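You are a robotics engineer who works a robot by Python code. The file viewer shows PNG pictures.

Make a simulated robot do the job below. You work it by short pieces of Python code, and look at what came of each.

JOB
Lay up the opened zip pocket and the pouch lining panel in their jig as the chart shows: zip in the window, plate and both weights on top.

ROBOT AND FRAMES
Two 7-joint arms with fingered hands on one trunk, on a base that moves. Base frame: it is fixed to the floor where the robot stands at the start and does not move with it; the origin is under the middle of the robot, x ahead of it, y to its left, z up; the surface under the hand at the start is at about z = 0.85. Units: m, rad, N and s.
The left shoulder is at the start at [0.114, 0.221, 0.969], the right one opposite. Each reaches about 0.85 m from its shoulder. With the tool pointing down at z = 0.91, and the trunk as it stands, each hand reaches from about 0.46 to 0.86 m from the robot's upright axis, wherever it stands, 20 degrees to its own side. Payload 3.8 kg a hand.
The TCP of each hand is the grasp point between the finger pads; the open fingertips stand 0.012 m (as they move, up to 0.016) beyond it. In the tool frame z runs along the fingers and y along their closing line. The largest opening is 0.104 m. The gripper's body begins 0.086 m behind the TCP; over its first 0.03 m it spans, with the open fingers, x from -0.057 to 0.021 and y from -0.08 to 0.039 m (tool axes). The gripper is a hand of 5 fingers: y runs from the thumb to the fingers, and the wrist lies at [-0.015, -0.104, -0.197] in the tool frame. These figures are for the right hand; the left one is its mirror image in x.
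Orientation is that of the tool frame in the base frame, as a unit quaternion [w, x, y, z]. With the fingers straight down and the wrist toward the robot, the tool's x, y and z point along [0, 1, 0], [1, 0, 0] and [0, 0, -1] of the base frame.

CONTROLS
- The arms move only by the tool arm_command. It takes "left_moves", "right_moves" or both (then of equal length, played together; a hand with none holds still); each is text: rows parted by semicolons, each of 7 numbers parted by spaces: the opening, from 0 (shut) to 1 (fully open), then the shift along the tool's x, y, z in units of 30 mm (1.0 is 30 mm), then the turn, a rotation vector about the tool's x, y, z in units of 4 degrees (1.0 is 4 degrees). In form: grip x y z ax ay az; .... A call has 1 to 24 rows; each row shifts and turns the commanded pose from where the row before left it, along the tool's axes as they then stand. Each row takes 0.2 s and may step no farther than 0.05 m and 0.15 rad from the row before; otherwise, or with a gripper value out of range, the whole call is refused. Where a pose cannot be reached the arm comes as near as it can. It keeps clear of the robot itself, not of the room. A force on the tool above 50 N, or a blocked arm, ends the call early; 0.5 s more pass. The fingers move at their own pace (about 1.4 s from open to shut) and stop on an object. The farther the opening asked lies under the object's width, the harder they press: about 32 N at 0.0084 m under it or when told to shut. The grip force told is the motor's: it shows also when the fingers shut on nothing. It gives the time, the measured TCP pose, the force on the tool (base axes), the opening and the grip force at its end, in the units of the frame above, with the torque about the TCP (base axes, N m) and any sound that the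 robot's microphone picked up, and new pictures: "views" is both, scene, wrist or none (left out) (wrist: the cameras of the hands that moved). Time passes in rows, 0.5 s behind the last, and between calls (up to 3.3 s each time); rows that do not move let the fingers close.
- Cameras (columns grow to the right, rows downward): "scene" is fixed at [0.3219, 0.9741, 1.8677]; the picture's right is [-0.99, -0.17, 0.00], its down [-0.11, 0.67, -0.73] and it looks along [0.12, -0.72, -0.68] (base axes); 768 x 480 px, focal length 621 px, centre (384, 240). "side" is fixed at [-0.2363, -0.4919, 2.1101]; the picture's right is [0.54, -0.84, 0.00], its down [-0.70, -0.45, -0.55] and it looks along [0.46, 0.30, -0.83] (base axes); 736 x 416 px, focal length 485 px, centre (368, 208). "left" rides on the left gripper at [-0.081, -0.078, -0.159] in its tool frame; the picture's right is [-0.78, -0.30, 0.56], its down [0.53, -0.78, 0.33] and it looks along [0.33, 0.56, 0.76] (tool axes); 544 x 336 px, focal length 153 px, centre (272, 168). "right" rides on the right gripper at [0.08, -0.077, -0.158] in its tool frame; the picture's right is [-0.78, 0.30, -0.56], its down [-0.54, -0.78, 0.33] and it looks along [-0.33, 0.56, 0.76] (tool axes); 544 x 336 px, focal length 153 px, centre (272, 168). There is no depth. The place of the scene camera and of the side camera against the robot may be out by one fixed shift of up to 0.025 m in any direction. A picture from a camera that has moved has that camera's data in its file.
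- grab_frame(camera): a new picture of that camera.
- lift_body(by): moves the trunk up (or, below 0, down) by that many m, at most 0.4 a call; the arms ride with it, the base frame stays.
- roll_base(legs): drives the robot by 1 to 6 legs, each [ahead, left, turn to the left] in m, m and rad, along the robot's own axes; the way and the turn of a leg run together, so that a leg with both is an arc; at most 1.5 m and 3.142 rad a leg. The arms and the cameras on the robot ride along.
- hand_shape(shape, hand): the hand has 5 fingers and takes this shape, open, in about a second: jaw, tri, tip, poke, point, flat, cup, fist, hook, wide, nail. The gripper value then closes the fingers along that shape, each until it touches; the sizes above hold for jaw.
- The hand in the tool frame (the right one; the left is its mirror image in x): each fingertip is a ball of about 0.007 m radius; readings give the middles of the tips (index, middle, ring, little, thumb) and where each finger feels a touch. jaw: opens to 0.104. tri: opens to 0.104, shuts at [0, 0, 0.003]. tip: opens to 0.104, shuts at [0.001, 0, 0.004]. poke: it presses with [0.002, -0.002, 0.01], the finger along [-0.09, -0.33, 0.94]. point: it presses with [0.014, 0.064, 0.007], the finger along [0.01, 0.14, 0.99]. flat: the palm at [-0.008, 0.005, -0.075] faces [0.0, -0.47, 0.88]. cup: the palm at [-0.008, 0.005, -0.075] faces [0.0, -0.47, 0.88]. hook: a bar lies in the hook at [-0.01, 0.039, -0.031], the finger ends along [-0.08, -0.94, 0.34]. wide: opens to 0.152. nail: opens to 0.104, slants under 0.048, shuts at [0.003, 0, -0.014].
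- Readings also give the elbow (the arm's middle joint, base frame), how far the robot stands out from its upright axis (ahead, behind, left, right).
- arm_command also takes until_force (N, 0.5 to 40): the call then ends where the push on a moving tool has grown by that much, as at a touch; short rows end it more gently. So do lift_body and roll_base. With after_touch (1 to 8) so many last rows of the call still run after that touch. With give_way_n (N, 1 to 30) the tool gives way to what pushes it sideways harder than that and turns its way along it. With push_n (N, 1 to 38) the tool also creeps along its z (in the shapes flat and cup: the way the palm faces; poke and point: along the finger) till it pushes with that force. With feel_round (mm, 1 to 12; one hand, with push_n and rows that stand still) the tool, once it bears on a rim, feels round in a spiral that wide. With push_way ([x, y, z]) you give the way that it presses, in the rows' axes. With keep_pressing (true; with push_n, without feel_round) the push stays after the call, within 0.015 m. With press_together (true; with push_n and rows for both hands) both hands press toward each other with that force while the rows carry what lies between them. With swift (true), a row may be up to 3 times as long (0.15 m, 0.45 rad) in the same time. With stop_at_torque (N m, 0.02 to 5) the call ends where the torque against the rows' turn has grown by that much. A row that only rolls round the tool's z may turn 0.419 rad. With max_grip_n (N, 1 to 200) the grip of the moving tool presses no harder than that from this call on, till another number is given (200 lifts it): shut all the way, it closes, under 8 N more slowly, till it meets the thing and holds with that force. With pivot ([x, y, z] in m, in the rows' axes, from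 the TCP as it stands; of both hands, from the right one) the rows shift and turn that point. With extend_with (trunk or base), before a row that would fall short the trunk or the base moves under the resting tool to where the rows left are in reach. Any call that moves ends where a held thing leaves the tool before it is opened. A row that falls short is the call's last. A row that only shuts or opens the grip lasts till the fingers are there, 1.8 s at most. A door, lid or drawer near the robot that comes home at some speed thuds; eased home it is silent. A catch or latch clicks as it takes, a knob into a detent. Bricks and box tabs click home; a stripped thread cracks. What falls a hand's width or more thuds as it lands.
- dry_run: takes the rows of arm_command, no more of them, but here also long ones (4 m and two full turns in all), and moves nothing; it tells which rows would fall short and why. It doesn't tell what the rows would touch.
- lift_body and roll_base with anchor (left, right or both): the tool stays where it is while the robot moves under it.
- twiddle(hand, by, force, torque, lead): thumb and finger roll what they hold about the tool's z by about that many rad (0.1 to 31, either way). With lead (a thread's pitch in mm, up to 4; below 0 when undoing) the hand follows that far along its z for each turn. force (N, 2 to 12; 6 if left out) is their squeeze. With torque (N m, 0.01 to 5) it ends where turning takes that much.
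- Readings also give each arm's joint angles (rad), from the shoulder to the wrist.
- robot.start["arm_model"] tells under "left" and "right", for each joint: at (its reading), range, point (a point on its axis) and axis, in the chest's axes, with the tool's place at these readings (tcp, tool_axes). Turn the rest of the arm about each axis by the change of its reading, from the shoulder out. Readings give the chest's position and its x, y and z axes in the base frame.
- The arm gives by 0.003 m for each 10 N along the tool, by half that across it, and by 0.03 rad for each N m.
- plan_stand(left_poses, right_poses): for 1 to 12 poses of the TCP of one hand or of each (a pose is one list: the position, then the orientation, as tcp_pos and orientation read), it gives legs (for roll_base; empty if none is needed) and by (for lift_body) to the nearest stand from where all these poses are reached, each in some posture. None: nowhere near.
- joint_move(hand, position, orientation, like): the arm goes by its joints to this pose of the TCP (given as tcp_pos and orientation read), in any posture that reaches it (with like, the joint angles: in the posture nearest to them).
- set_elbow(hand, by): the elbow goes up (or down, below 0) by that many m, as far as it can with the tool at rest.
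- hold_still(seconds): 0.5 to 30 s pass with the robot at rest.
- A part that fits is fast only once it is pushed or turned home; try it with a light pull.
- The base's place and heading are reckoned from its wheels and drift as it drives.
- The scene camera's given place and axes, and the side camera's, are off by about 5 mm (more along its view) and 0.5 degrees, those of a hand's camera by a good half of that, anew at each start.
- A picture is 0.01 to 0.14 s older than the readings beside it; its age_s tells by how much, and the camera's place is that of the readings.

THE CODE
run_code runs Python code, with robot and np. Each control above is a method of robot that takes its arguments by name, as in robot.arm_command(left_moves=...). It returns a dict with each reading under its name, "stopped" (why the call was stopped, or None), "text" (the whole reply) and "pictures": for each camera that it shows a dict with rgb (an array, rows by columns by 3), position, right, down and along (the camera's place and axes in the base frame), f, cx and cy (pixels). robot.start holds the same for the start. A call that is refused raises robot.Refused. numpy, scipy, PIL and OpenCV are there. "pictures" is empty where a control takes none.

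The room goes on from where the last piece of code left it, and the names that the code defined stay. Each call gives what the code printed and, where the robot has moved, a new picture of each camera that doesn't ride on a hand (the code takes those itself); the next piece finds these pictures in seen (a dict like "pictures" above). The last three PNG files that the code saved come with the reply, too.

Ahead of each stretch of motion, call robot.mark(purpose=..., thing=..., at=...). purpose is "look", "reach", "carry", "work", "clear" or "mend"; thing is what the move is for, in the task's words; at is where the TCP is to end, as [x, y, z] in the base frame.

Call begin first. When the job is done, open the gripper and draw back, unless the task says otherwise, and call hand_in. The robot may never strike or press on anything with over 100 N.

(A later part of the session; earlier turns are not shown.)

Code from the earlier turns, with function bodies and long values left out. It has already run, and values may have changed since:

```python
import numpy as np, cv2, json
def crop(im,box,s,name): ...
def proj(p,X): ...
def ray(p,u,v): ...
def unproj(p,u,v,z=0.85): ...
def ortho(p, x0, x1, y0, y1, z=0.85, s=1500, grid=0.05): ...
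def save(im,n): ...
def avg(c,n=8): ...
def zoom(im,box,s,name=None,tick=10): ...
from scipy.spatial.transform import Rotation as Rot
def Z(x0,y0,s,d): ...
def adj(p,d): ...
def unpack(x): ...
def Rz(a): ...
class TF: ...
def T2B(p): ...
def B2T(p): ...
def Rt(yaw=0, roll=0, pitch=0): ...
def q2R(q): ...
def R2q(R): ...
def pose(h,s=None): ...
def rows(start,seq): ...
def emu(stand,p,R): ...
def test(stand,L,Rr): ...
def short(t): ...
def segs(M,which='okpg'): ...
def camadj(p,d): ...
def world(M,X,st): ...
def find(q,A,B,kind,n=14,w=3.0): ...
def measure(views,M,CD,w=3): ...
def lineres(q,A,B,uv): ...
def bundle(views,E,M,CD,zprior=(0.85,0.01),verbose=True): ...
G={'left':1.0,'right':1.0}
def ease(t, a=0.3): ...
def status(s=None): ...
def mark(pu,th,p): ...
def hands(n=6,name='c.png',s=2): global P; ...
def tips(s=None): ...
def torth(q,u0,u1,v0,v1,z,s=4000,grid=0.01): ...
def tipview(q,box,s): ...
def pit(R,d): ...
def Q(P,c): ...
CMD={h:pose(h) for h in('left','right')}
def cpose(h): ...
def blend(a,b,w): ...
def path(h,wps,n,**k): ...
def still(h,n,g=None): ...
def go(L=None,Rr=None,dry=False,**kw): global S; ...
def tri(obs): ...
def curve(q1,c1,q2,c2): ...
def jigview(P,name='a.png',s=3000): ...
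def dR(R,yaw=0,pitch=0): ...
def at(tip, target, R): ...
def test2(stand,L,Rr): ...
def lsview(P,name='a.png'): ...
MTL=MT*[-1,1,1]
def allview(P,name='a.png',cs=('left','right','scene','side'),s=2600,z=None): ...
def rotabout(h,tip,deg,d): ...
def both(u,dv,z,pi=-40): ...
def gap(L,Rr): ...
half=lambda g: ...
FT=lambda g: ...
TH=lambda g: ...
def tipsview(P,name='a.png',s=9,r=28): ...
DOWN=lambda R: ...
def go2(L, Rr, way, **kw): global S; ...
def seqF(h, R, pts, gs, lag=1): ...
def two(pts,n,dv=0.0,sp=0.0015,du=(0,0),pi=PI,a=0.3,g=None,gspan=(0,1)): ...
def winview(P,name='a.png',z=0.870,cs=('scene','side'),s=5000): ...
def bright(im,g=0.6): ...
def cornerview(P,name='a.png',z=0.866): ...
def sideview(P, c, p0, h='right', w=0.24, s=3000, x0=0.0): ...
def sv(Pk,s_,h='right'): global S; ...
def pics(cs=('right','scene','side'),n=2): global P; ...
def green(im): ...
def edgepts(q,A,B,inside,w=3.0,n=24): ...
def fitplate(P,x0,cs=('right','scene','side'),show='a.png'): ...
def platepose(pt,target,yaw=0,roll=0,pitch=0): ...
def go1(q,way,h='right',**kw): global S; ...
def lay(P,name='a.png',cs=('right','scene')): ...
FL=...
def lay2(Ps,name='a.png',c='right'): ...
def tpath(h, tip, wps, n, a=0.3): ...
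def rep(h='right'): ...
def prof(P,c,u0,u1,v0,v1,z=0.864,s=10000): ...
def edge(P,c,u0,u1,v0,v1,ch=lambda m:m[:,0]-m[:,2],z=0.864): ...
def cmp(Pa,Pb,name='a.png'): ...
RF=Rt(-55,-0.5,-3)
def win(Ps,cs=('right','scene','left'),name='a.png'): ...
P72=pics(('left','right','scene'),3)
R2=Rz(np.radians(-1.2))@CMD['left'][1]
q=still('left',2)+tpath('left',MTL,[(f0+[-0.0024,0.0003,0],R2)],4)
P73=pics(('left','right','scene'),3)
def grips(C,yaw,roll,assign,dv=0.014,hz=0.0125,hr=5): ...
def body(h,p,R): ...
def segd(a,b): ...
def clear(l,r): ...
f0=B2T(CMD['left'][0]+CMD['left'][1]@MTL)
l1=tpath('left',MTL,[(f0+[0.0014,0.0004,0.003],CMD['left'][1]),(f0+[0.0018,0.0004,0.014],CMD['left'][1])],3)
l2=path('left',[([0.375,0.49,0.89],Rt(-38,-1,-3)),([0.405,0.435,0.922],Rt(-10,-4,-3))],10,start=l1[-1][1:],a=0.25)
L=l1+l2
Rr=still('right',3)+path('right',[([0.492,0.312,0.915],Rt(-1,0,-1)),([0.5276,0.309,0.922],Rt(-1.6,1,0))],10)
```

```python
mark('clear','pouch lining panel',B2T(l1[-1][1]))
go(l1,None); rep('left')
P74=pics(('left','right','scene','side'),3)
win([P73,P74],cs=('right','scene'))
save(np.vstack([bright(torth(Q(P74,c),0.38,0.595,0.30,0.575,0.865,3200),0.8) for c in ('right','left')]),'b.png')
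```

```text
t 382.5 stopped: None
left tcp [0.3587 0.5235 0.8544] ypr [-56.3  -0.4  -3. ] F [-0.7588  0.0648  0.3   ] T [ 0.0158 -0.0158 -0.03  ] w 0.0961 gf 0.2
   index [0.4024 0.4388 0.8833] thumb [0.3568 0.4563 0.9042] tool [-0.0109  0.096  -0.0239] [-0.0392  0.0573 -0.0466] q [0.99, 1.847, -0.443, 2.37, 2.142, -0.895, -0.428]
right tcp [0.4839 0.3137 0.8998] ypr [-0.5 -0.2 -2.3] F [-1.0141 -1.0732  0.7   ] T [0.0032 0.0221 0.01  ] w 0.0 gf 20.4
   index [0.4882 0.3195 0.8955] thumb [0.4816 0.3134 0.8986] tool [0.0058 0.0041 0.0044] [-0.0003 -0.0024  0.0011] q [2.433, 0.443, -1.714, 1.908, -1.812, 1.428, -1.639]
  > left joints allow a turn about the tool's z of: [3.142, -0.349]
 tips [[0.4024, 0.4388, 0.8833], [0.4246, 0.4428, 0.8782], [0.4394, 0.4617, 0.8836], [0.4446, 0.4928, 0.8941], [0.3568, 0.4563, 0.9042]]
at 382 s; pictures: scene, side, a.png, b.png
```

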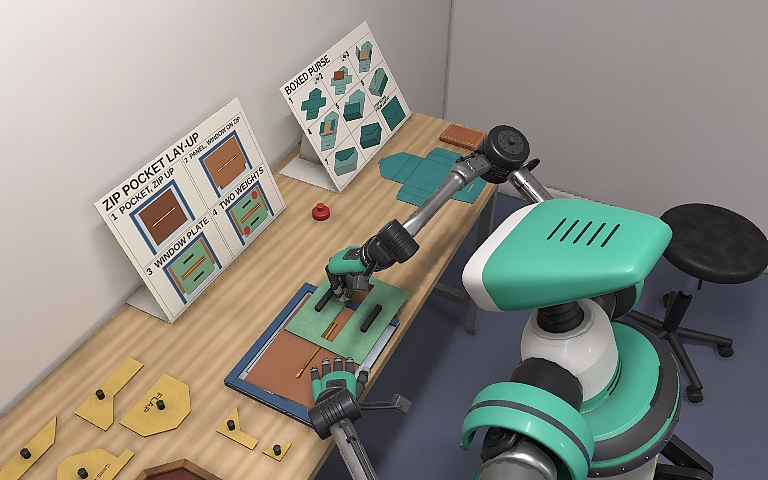

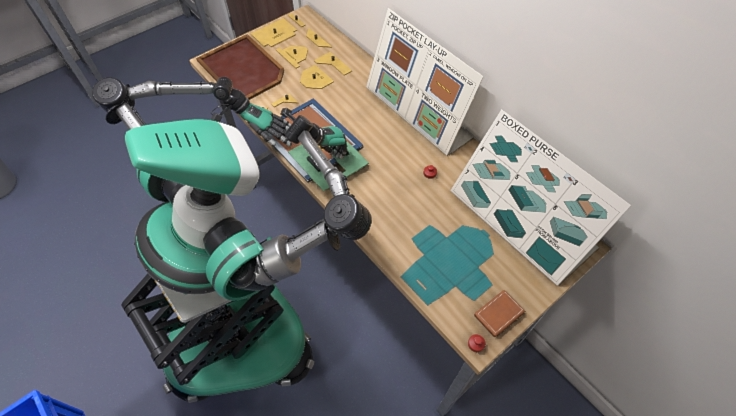

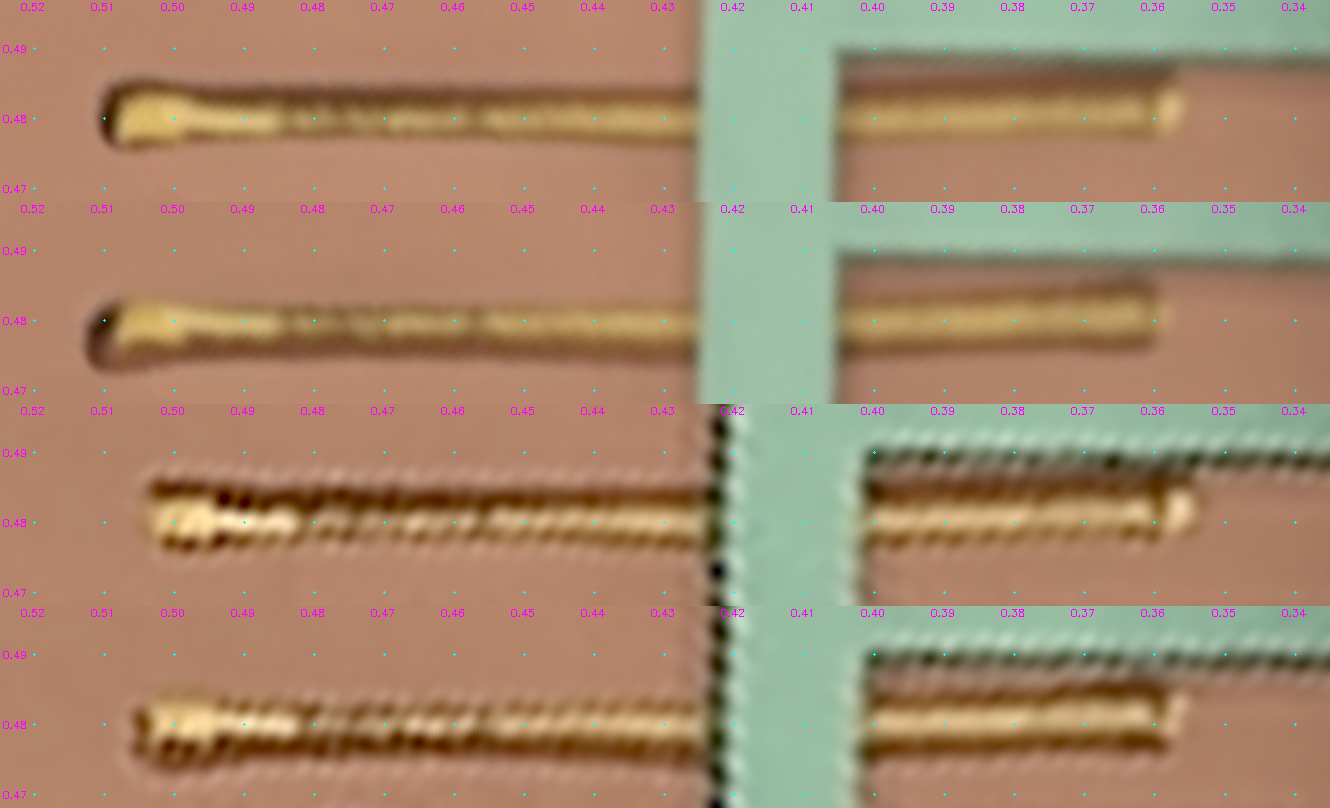

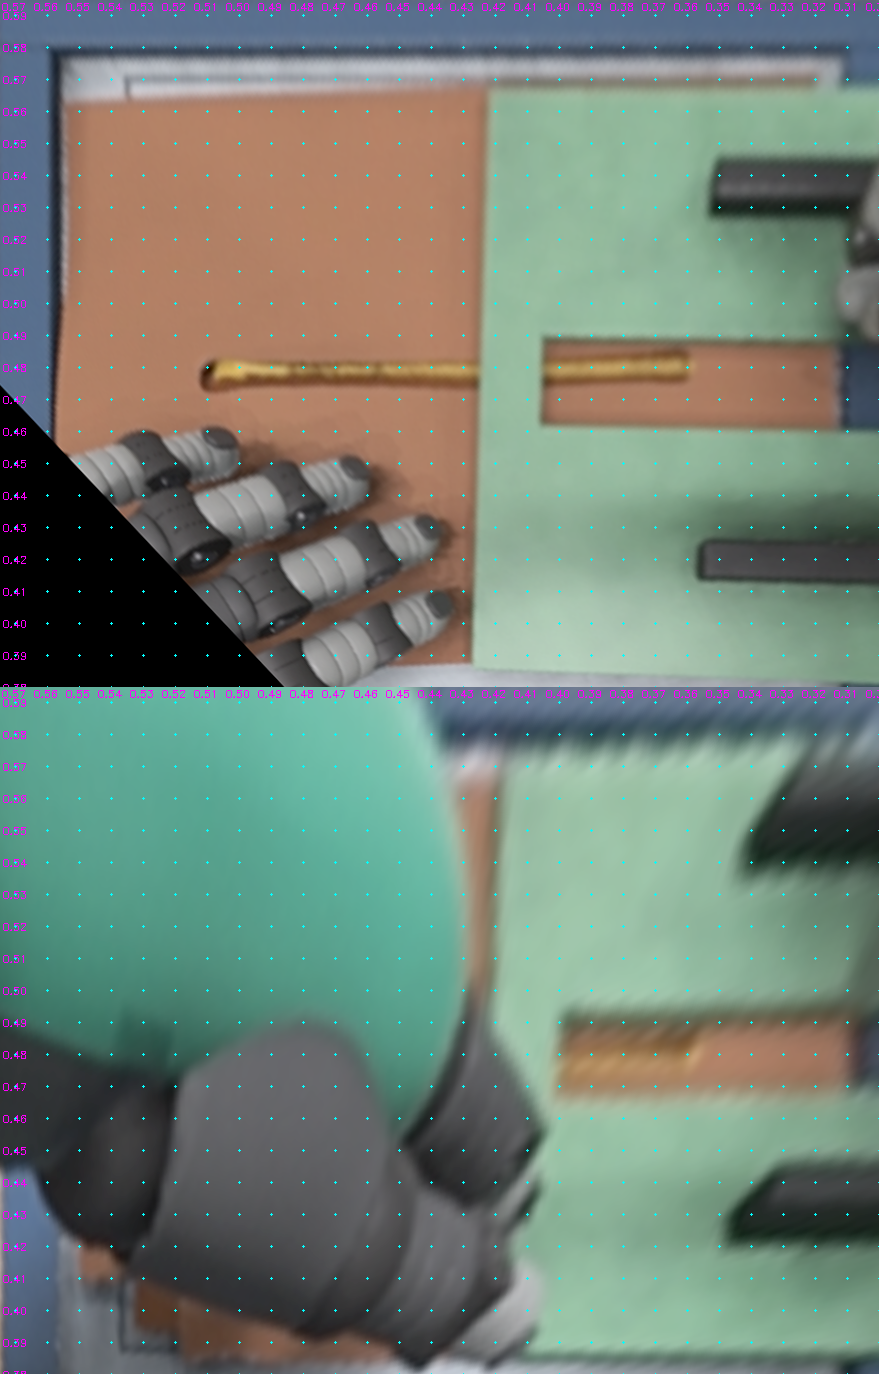

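```python
RT=Rt(-30,0,0)
L=path('left',[([0.385,0.508,0.885],Rt(-48,0,-2)),([0.468,0.468,0.912],RT)],9)
Rr=path('right',[([0.492,0.312,0.915],Rt(-1,0,-1)),([0.5276,0.309,0.922],Rt(-1.6,1,0))],9)
print(min(clear((B2T(a[1]),a[2]),(B2T(b[1]),b[2]))[0] for a,b in zip(L,Rr)),gap(L,Rr))
print('at press',clear((np.array([0.478,0.464,0.874]),RT),(B2T(Rr[-1][1]),Rr[-1][2])))
go(L,Rr,dry=True)
mark('mend','pouch lining panel',[0.478,0.464,0.874])
go(L,Rr)
S=robot.hand_shape(shape='tri',hand='left'); G['left']=1.0; CMD['left']=pose('left')
status(); rep('left')
P75=pics(('left','right','scene','side'),3)
win([P75],cs=('right','scene','left','side'))
save(np.vstack([bright(torth(Q(P75,c),0.38,0.595,0.30,0.575,0.865,3200),0.8) for c in ('right','left')]),'b.png')
```

```text
(0.056, 'cam', 'cam') 0.10525491986408177
at press [(0.057, 'cam', 'cam'), (0.071, 'cam', 'stalk'), (0.071, 'stalk', 'cam')]
left max step 0.0223
right max step 0.0092
every row is in reach
t 385.0 stopped: None
left tcp [0.4682 0.4676 0.91  ] ypr [-29.8  -0.   -0.1] F [ 0.8211 -0.5708 -0.3   ] T [ 0.0001  0.0316 -0.02  ] w 0.0961 gf 0.1
   index [0.546  0.4104 0.9341] thumb [0.4983 0.4051 0.9567] tool [-0.0109  0.096  -0.0239] [-0.0392  0.0573 -0.0466] q [0.101, 2.313, 0.473, 2.096, 2.072, -0.693, 0.293]
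right tcp [0.5277 0.3104 0.9214] ypr [-1.4  1.3  0.2] F [ 0.188  -0.8858  1.    ] T [ 0.0443 -0.0064  0.    ] w 0.0 gf 19.4
   index [0.5319 0.3162 0.9171] thumb [0.5253 0.3102 0.9203] tool [0.0058 0.0041 0.0044] [-0.0003 -0.0024  0.0011] q [2.403, 0.412, -1.691, 1.696, -1.758, 1.403, -1.796]
  > left joints allow a turn about the tool's z of: [2.269, -1.745]
  > right joints allow a turn about the tool's z of: [1.745, -0.873]
t 385.9 stopped: None
left tcp [0.4679 0.4676 0.91  ] ypr [-29.8  -0.   -0.1] F [-0.1597 -0.7903 -0.1   ] T [-0.0032 -0.0221 -0.01  ] w 0.0977 gf 0.1
   index [0.5186 0.4289 0.9092] thumb [0.4171 0.4848 0.9053] tool [-0.0083  0.0632  0.0009] [-0.0104 -0.0527  0.0046] q [0.103, 2.311, 0.473, 2.098, 2.072, -0.693, 0.293]
right tcp [0.5276 0.3103 0.9216] ypr [-1.5  1.2  0.1] F [ 0.1861 -1.8345 -0.2   ] T [0.0348 0.0221 0.01  ] w 0.0 gf 19.9
   index [0.5319 0.3161 0.9173] thumb [0.5252 0.3101 0.9205] tool [0.0058 0.0041 0.0044] [-0.0003 -0.0024  0.0011] q [2.403, 0.412, -1.691, 1.696, -1.758, 1.403, -1.794]
 tips [[0.5186, 0.4289, 0.9092], [0.5259, 0.444, 0.9071], [0.4748, 0.493, 0.9616], [0.4797, 0.5025, 0.9652], [0.4171, 0.4848, 0.9053]]
at 386 s; pictures: scene, side, a.png, b.png
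```

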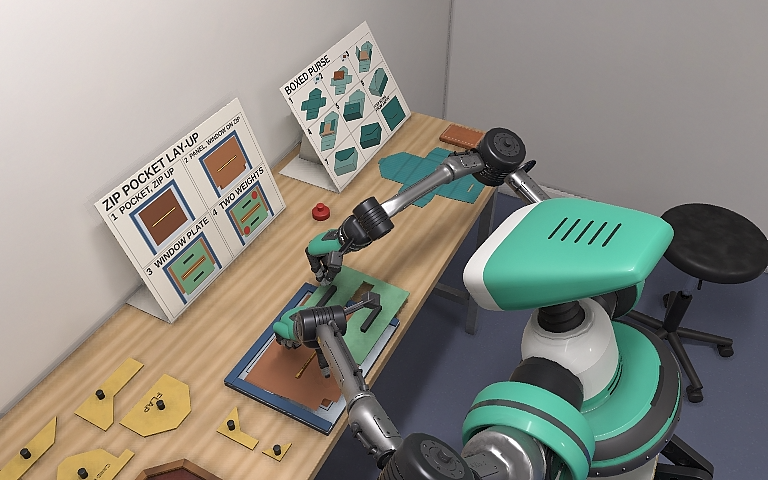

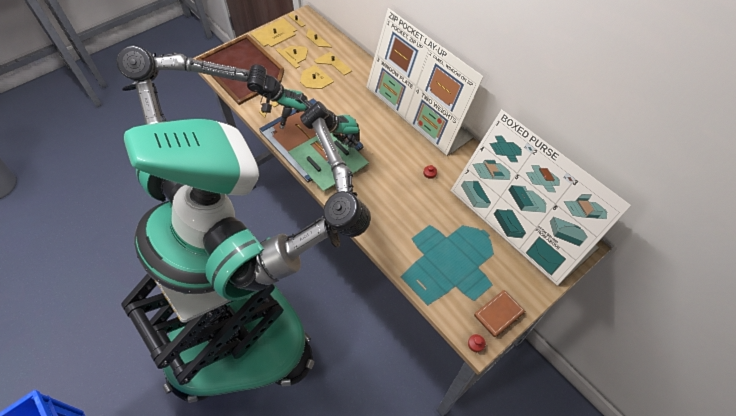

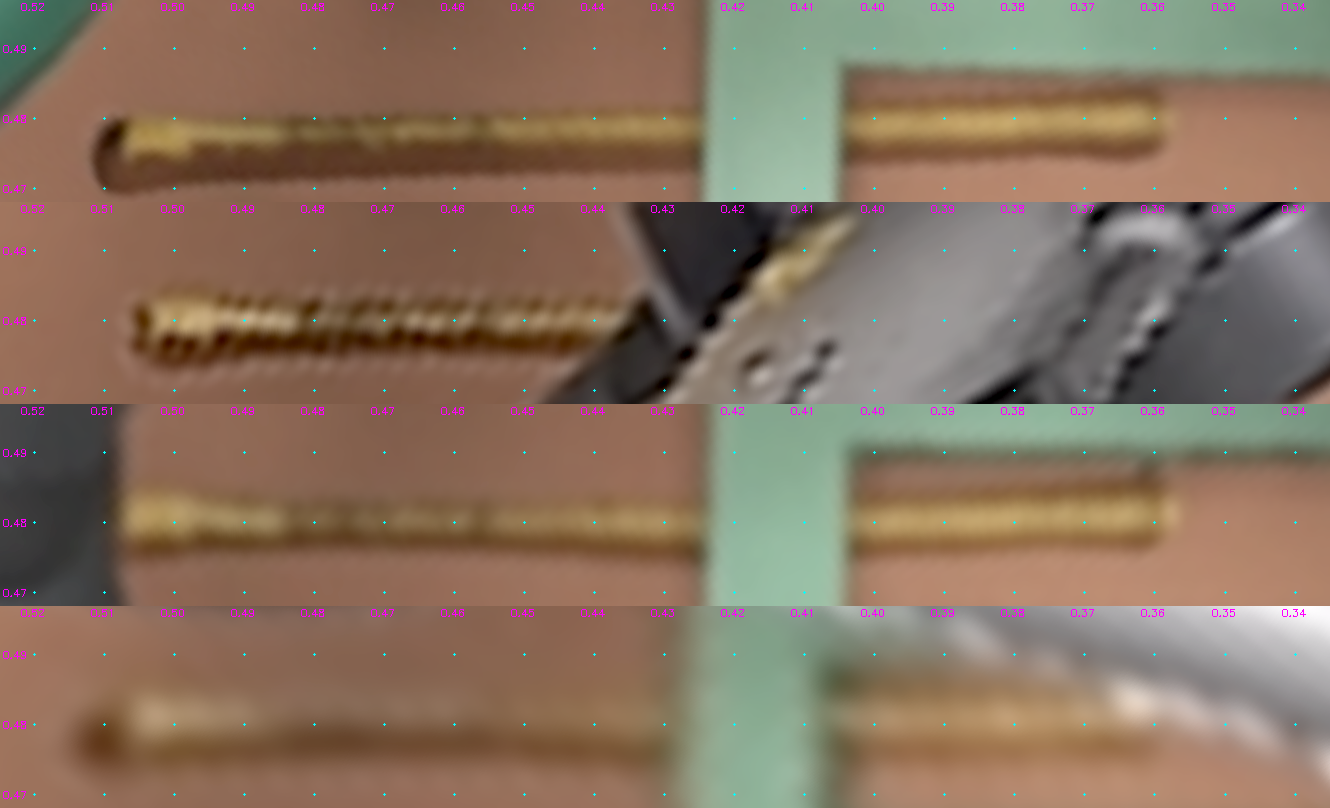

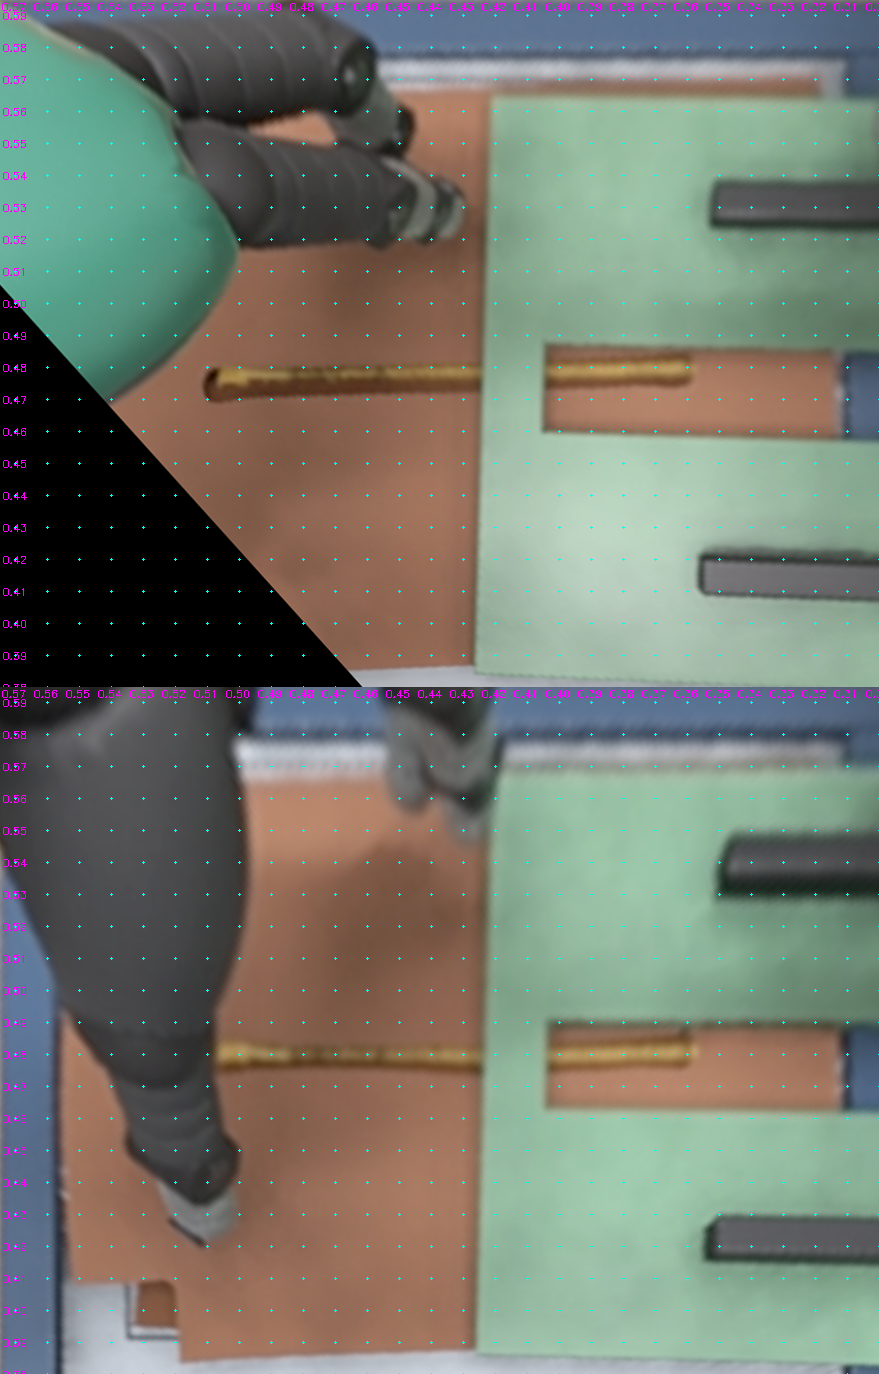

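```python
tp=np.array([0.4775,0.465,0.8785])
q=path('left',[(tp+[-0.001,0,0.012],RT),(tp,RT)],6)
q=[(0.66,p,R) for g,p,R in q]
mark('mend','pouch lining panel',tp)
go(q,None); rep('left'); print(S['left_fingertips'])
P76=pics(('left','right'),2)
save(np.vstack([bright(torth(Q(P76,c),0.38,0.595,0.30,0.575,0.865,3200),0.8) for c in ('right','left')]),'b.png')
```

```text
t 388.0 stopped: None
left tcp [0.4778 0.4646 0.881 ] ypr [-29.8  -0.   -0.1] F [ 0.7588 -0.0648  0.5   ] T [ 0.0316 -0.0317  0.    ] w 0.0701 gf 0.0
   index [0.5085 0.4373 0.8769] thumb [0.4402 0.4863 0.8779] tool [-0.0084  0.0403  0.0042] [ 0.0001 -0.0434  0.003 ] q [0.017, 2.309, 0.485, 2.101, 1.972, -0.641, 0.353]
right tcp [0.5279 0.3103 0.9212] ypr [-1.5  1.1  0.2] F [ 0.3791 -0.1905  0.    ] T [-0.0379  0.019  -0.01  ] w 0.0 gf 19.9
   index [0.5322 0.3161 0.9169] thumb [0.5255 0.3101 0.9201] tool [0.0058 0.0041 0.0044] [-0.0003 -0.0024  0.0011] q [2.409, 0.412, -1.689, 1.696, -1.756, 1.407, -1.796]
  > left joints allow a turn about the tool's z of: [2.269, -1.745]
 tips [[0.5085, 0.4373, 0.8769], [0.517, 0.4517, 0.8771], [0.4837, 0.4888, 0.9375], [0.4881, 0.5019, 0.9434], [0.4402, 0.4863, 0.8779]]
[[-0.0084, 0.0403, 0.0042], [0.0083, 0.0405, 0.004], [0.0239, -0.0068, -0.0565], [0.0374, -0.0095, -0.0624], [0.0001, -0.0434, 0.003]]
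at 388 s; pictures: scene, side, b.png
```

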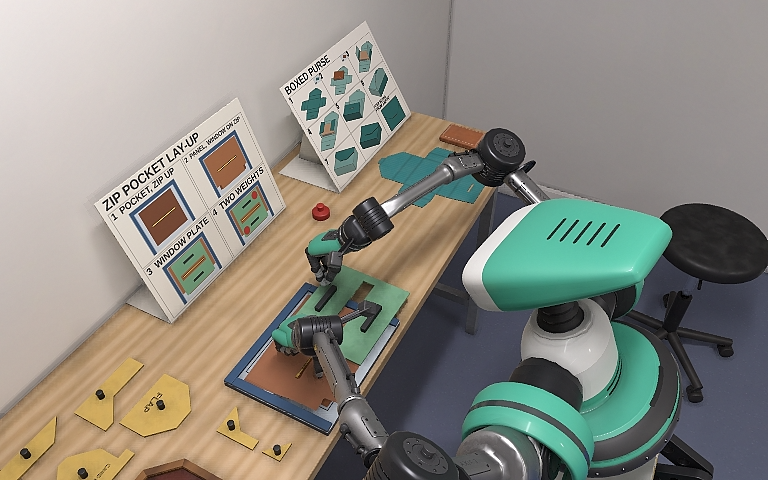

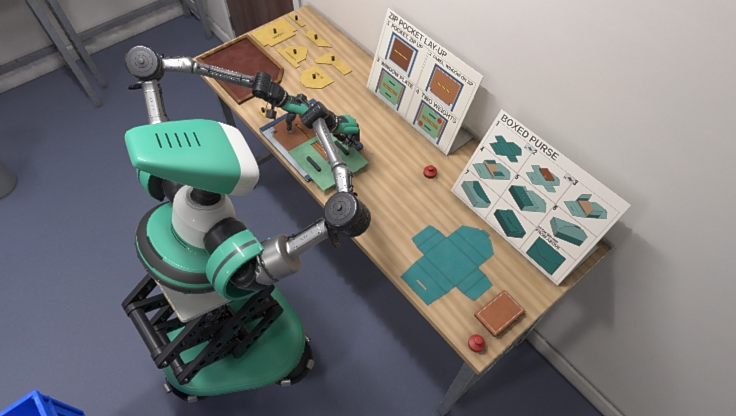

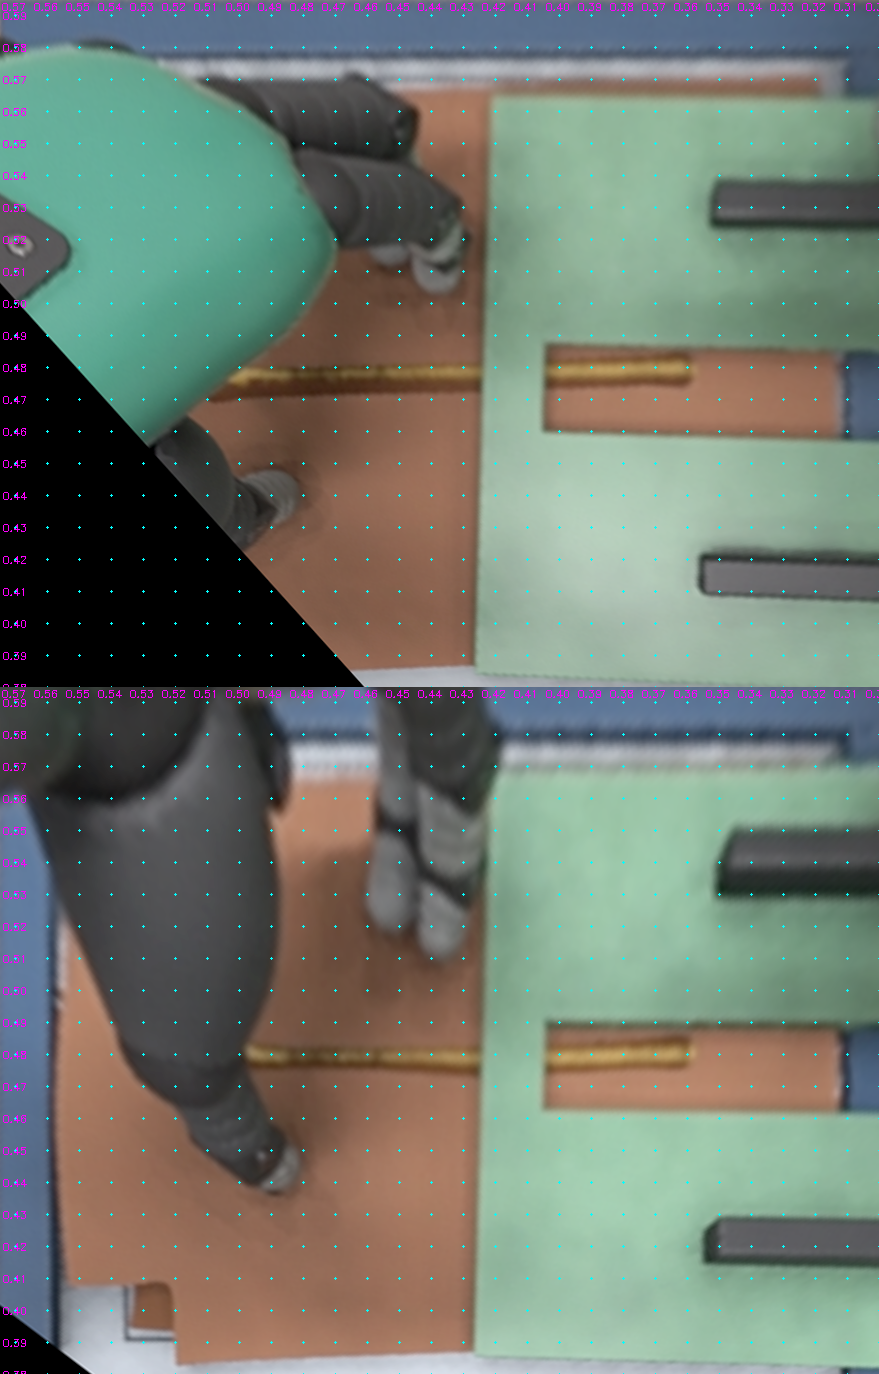

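```python
t3=B2T(CMD['left'][0])
q0=path('left',[(t3+[0,0,-0.004],CMD['left'][1])],2)
q=q0+[q0[-1]]*6
q+=path('left',[(t3+[0.0026,-0.0033,-0.004],Rz(np.radians(-1.0))@CMD['left'][1])],5,start=q0[-1][1:])
mark('mend','pouch lining panel',t3+[0.0026,-0.0033,-0.006])
go1(q,[0,0,1.0],h='left',push_n=3.5); rep('left')
P77=pics(('left','right'),3)
win([P76,P77],cs=('right','left'))
save(np.vstack([bright(torth(Q(P77,c),0.38,0.595,0.30,0.575,0.865,3200),0.8) for c in ('right','left')]),'b.png')
```

```text
t 391.1 stopped: None
left tcp [0.4795 0.4617 0.8742] ypr [-31.    0.1  -0.1] F [-0.9468  0.9506  2.2   ] T [ 0.022  -0.0665  0.    ] w 0.0703 gf 0.1
   index [0.5103 0.434  0.8709] thumb [0.4423 0.4841 0.8711] tool [-0.0079  0.0407  0.0034] [ 0.0001 -0.0434  0.003 ] q [-0.01, 2.316, 0.494, 2.094, 1.965, -0.621, 0.34]
right tcp [0.5276 0.3101 0.9213] ypr [-1.5  1.2  0.1] F [0.0949 0.0314 0.1   ] T [-0.0033 -0.0538 -0.01  ] w 0.0 gf 20.0
   index [0.5318 0.3159 0.917 ] thumb [0.5251 0.3099 0.9202] tool [0.0058 0.0041 0.0044] [-0.0003 -0.0024  0.0011] q [2.407, 0.412, -1.689, 1.696, -1.756, 1.405, -1.796]
  > left joints allow a turn about the tool's z of: [2.094, -1.745]
 tips [[0.5103, 0.434, 0.8709], [0.5191, 0.4488, 0.8701], [0.4859, 0.4865, 0.9303], [0.4904, 0.4987, 0.9366], [0.4423, 0.4841, 0.8711]]
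at 391 s; pictures: scene, side, a.png, b.png
```

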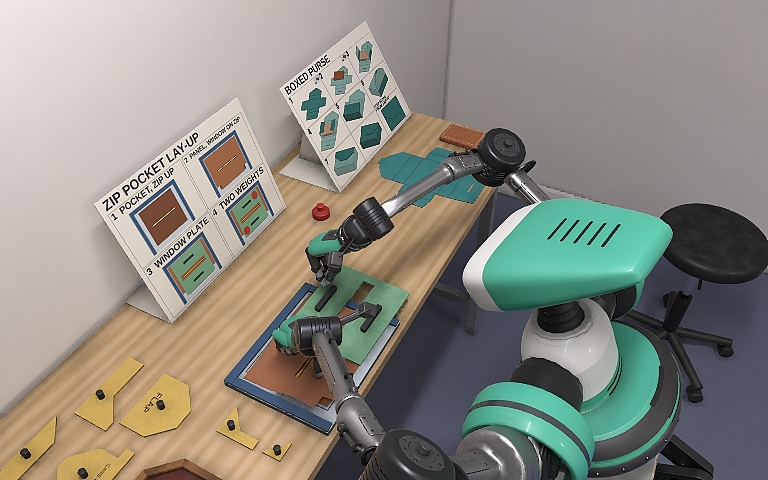

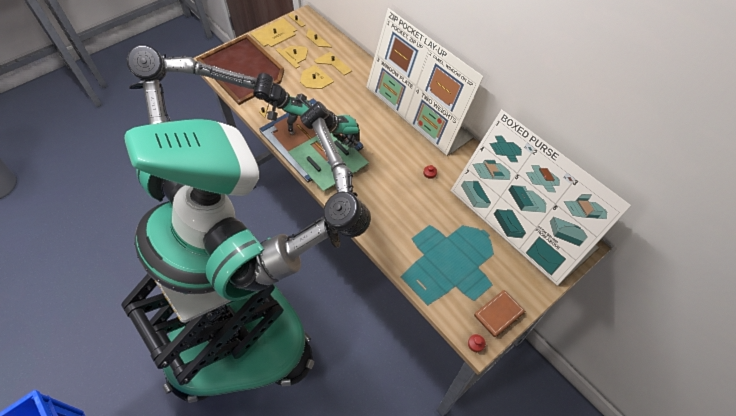

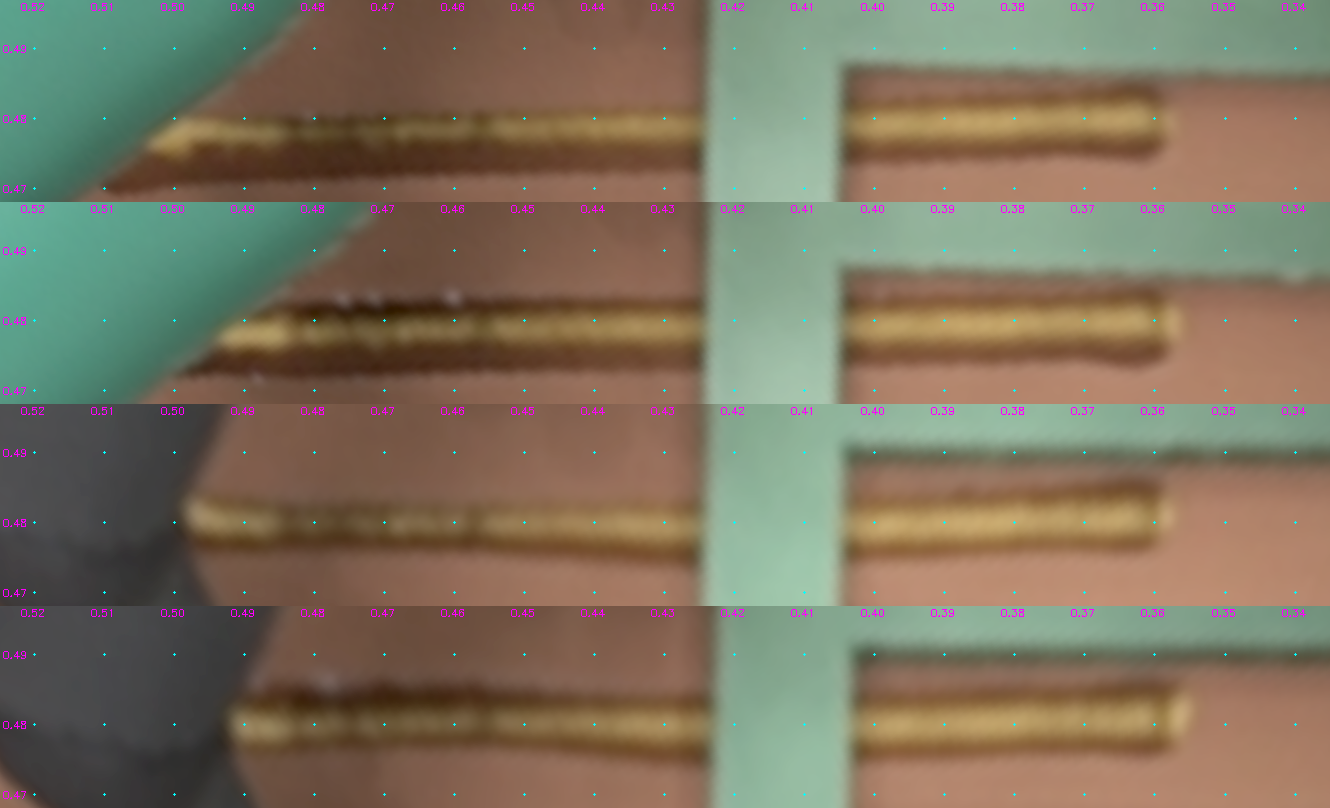

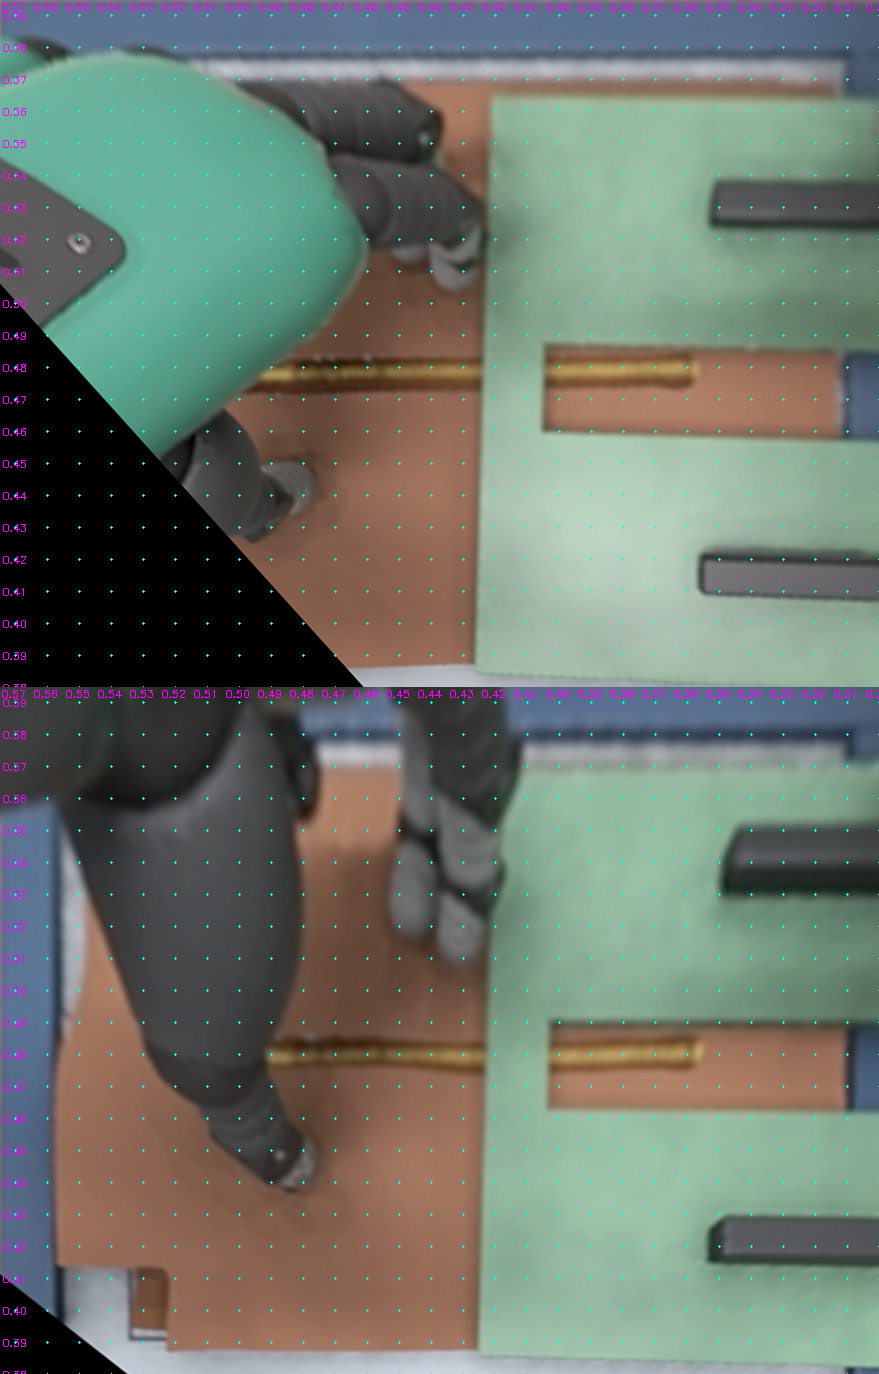

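```python
t3=B2T(CMD['left'][0]); print(t3)
Rc=CMD['left'][1]
Rn=Rc@Rot.from_euler('x',-0.8,degrees=True).as_matrix()
print('thumb dz',((Rn-Rc)@np.array([0,-0.043,0.003]))[2])
if ((Rn-Rc)@np.array([0,-0.043,0.003]))[2]>0: Rn=Rc@Rot.from_euler('x',0.8,degrees=True).as_matrix()
q0=path('left',[(t3,Rn)],1)
q=q0+[q0[-1]]*3
q+=path('left',[(t3+[0.0004,-0.0023,0],Rz(np.radians(0.4))@Rn)],4,start=q0[-1][1:])
mark('mend','pouch lining panel',t3+[0.0004,-0.0023,0])
go1(q,[0,0,1.0],h='left',push_n=4.5); rep('left')
P78=pics(('left','right'),3)
win([P77,P78],cs=('right','left'))
save(np.vstack([bright(torth(Q(P78,c),0.38,0.595,0.30,0.575,0.865,3200),0.8) for c in ('right','left')]),'b.png')
```

```text
[0.4802 0.4616 0.8735]
thumb dz -0.0006000553819676211
t 393.5 stopped: None
left tcp [0.4798 0.4599 0.8742] ypr [-31.   -0.1  -0.5] F [-0.0616  0.8223  5.8   ] T [ 0.1205  0.1452 -0.04  ] w 0.0687 gf 0.0
   index [0.5107 0.4322 0.8711] thumb [0.4438 0.4828 0.8706] tool [-0.0079  0.0407  0.0034] [ 0.001  -0.0427  0.0032] q [-0.014, 2.316, 0.494, 2.098, 1.962, -0.613, 0.344]
right tcp [0.5275 0.3099 0.9213] ypr [-1.5  1.3  0.2] F [ 0.0308 -0.4112  0.9   ] T [-0.0001 -0.0316  0.02  ] w 0.0 gf 20.1
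   index [0.5318 0.3157 0.917 ] thumb [0.5251 0.3097 0.9202] tool [0.0058 0.0041 0.0044] [-0.0003 -0.0024  0.0011] q [2.407, 0.412, -1.689, 1.698, -1.756, 1.407, -1.796]
  > left joints allow a turn about the tool's z of: [2.094, -1.745]
 tips [[0.5107, 0.4322, 0.8711], [0.5212, 0.4455, 0.871], [0.486, 0.485, 0.9302], [0.4905, 0.4972, 0.9365], [0.4438, 0.4828, 0.8706]]
at 394 s; pictures: scene, side, a.png, b.png
```

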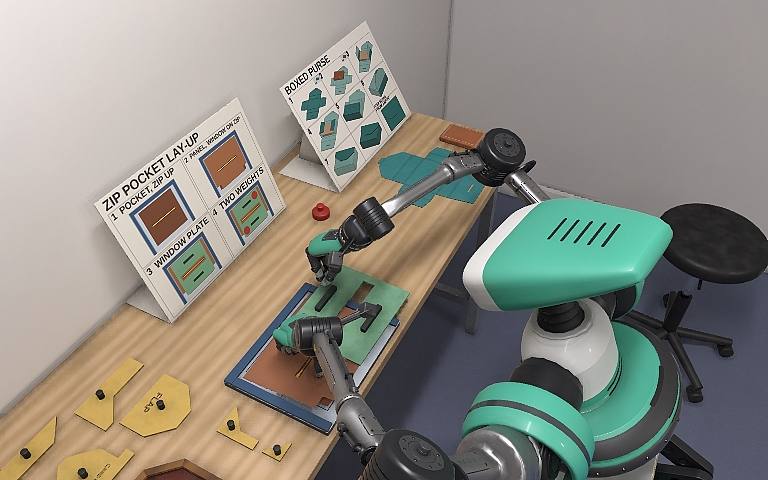

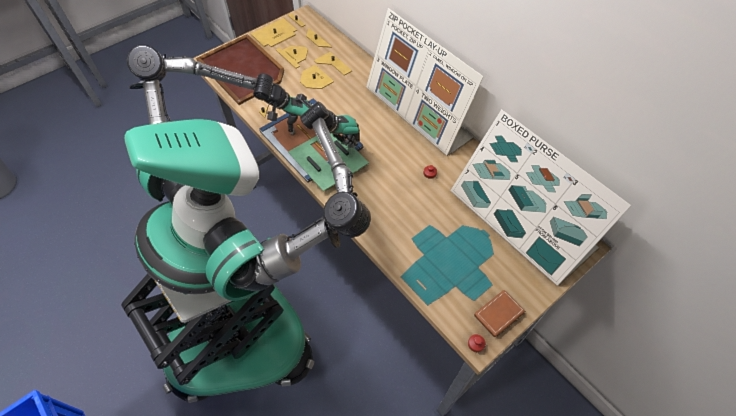

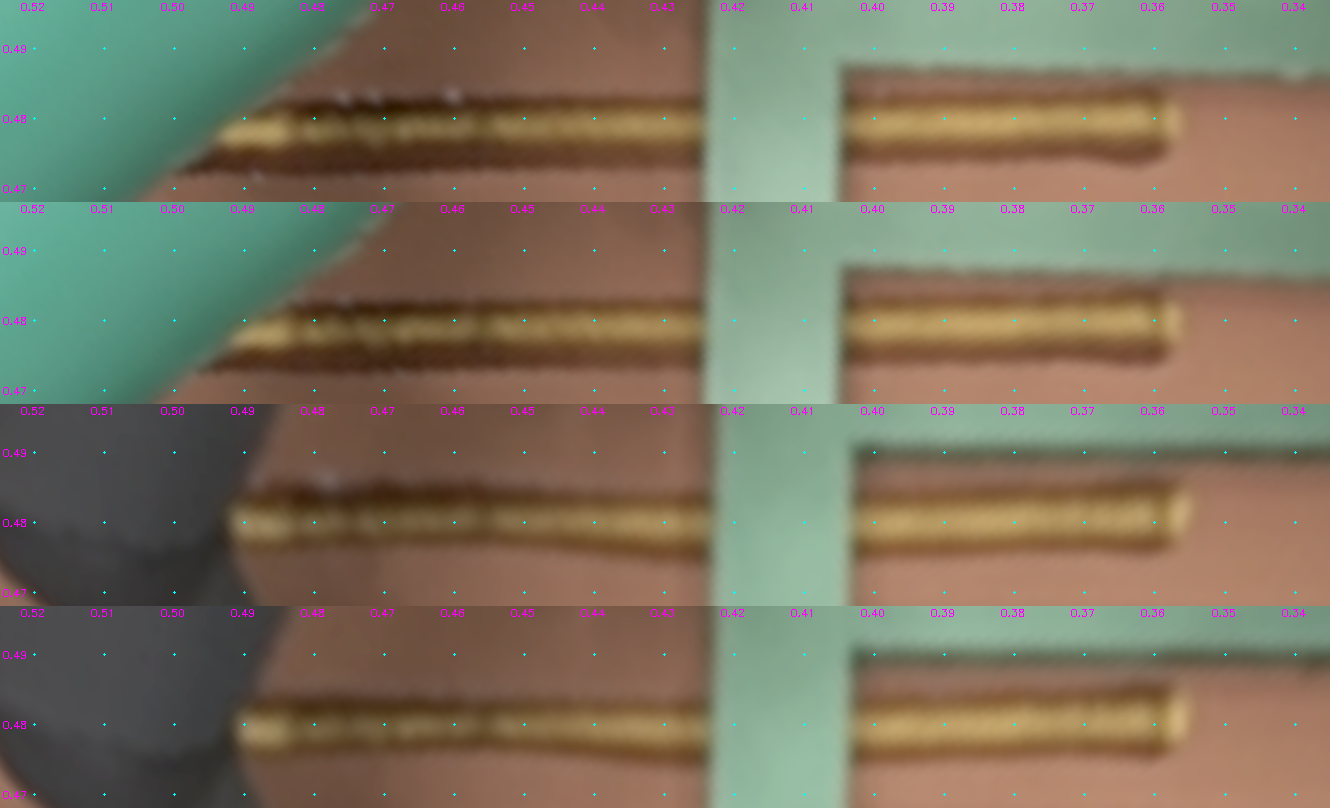

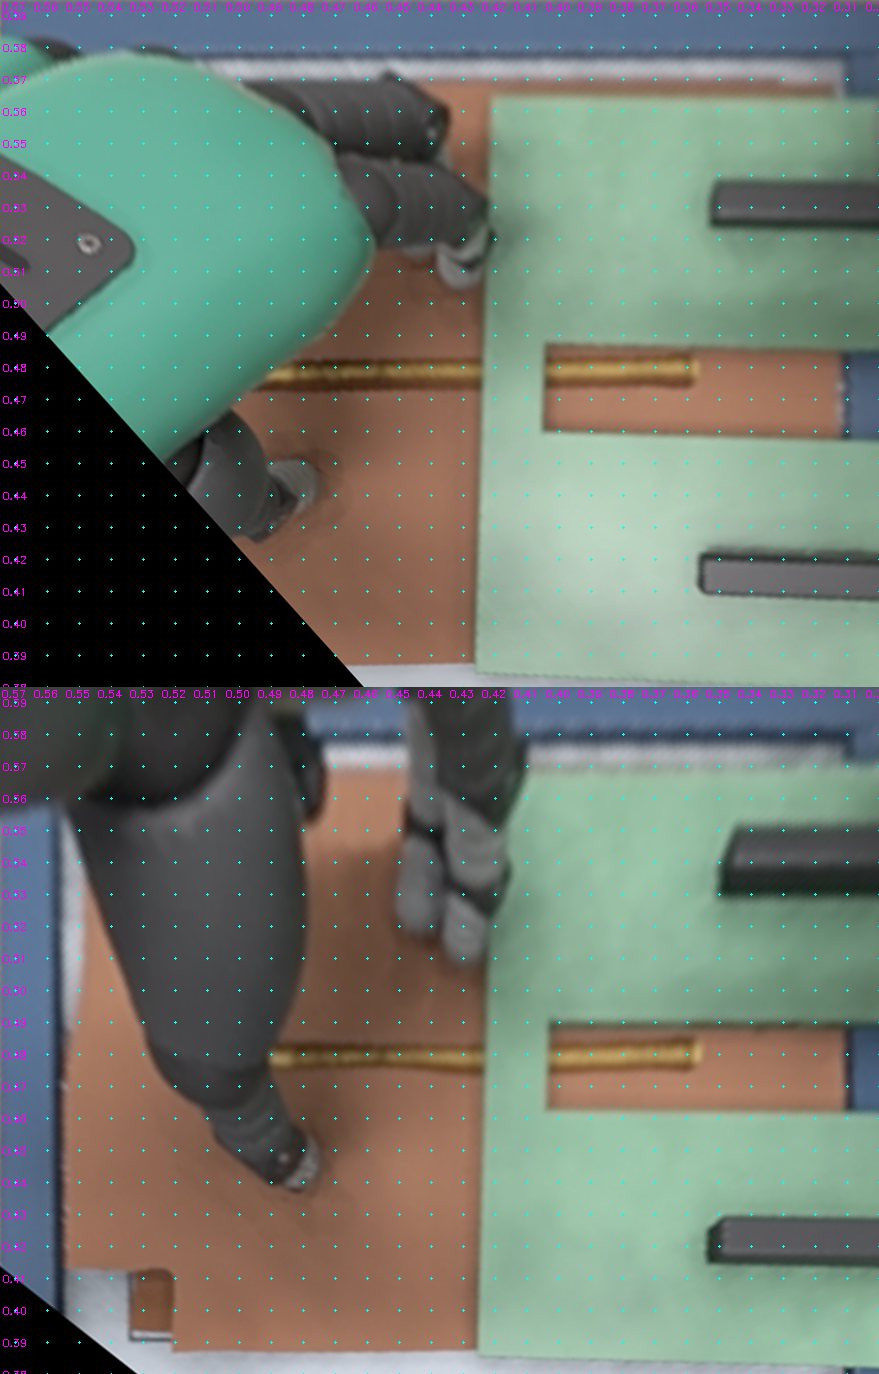

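```python
t3=B2T(CMD['left'][0]); Rc=CMD['left'][1]
q=[(0.66,T2B(t3+[0,0,dz]),Rc) for dz in(0.002,0.006,0.014,0.024)]
mark('clear','pouch lining panel',t3+[0,0,0.024])
go(q,None); rep('left')
P79=pics(('left','right','scene','side'),3)
win([P78,P79],cs=('right','left'))
save(np.vstack([bright(torth(Q(P79,c),0.38,0.595,0.30,0.575,0.865,3200),0.8) for c in ('right','left')]),'b.png')
```

```text
t 394.9 stopped: None
left tcp [0.4798 0.4588 0.8959] ypr [-31.   -0.2  -0.8] F [-0.0321 -0.2213  0.    ] T [ 0.0633  0.0315 -0.02  ] w 0.0708 gf 0.0
   index [0.5107 0.431  0.8931] thumb [0.4429 0.4811 0.8928] tool [-0.0079  0.0407  0.0034] [ 0.0001 -0.0432  0.0025] q [0.009, 2.302, 0.532, 2.075, 2.009, -0.672, 0.314]
right tcp [0.5277 0.3101 0.9212] ypr [-1.5  1.1  0. ] F [0.  0.  0.6] T [-0.0253  0.0127  0.    ] w 0.0 gf 20.1
   index [0.5319 0.3159 0.9169] thumb [0.5253 0.3099 0.9201] tool [0.0058 0.0041 0.0044] [-0.0003 -0.0024  0.0011] q [2.409, 0.412, -1.689, 1.698, -1.756, 1.407, -1.796]
  > left joints allow a turn about the tool's z of: [2.094, -1.571]
 tips [[0.5107, 0.431, 0.8931], [0.5187, 0.4451, 0.8927], [0.4858, 0.4841, 0.9518], [0.4903, 0.4963, 0.9581], [0.4429, 0.4811, 0.8928]]
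at 395 s; pictures: scene, side, a.png, b.png
```

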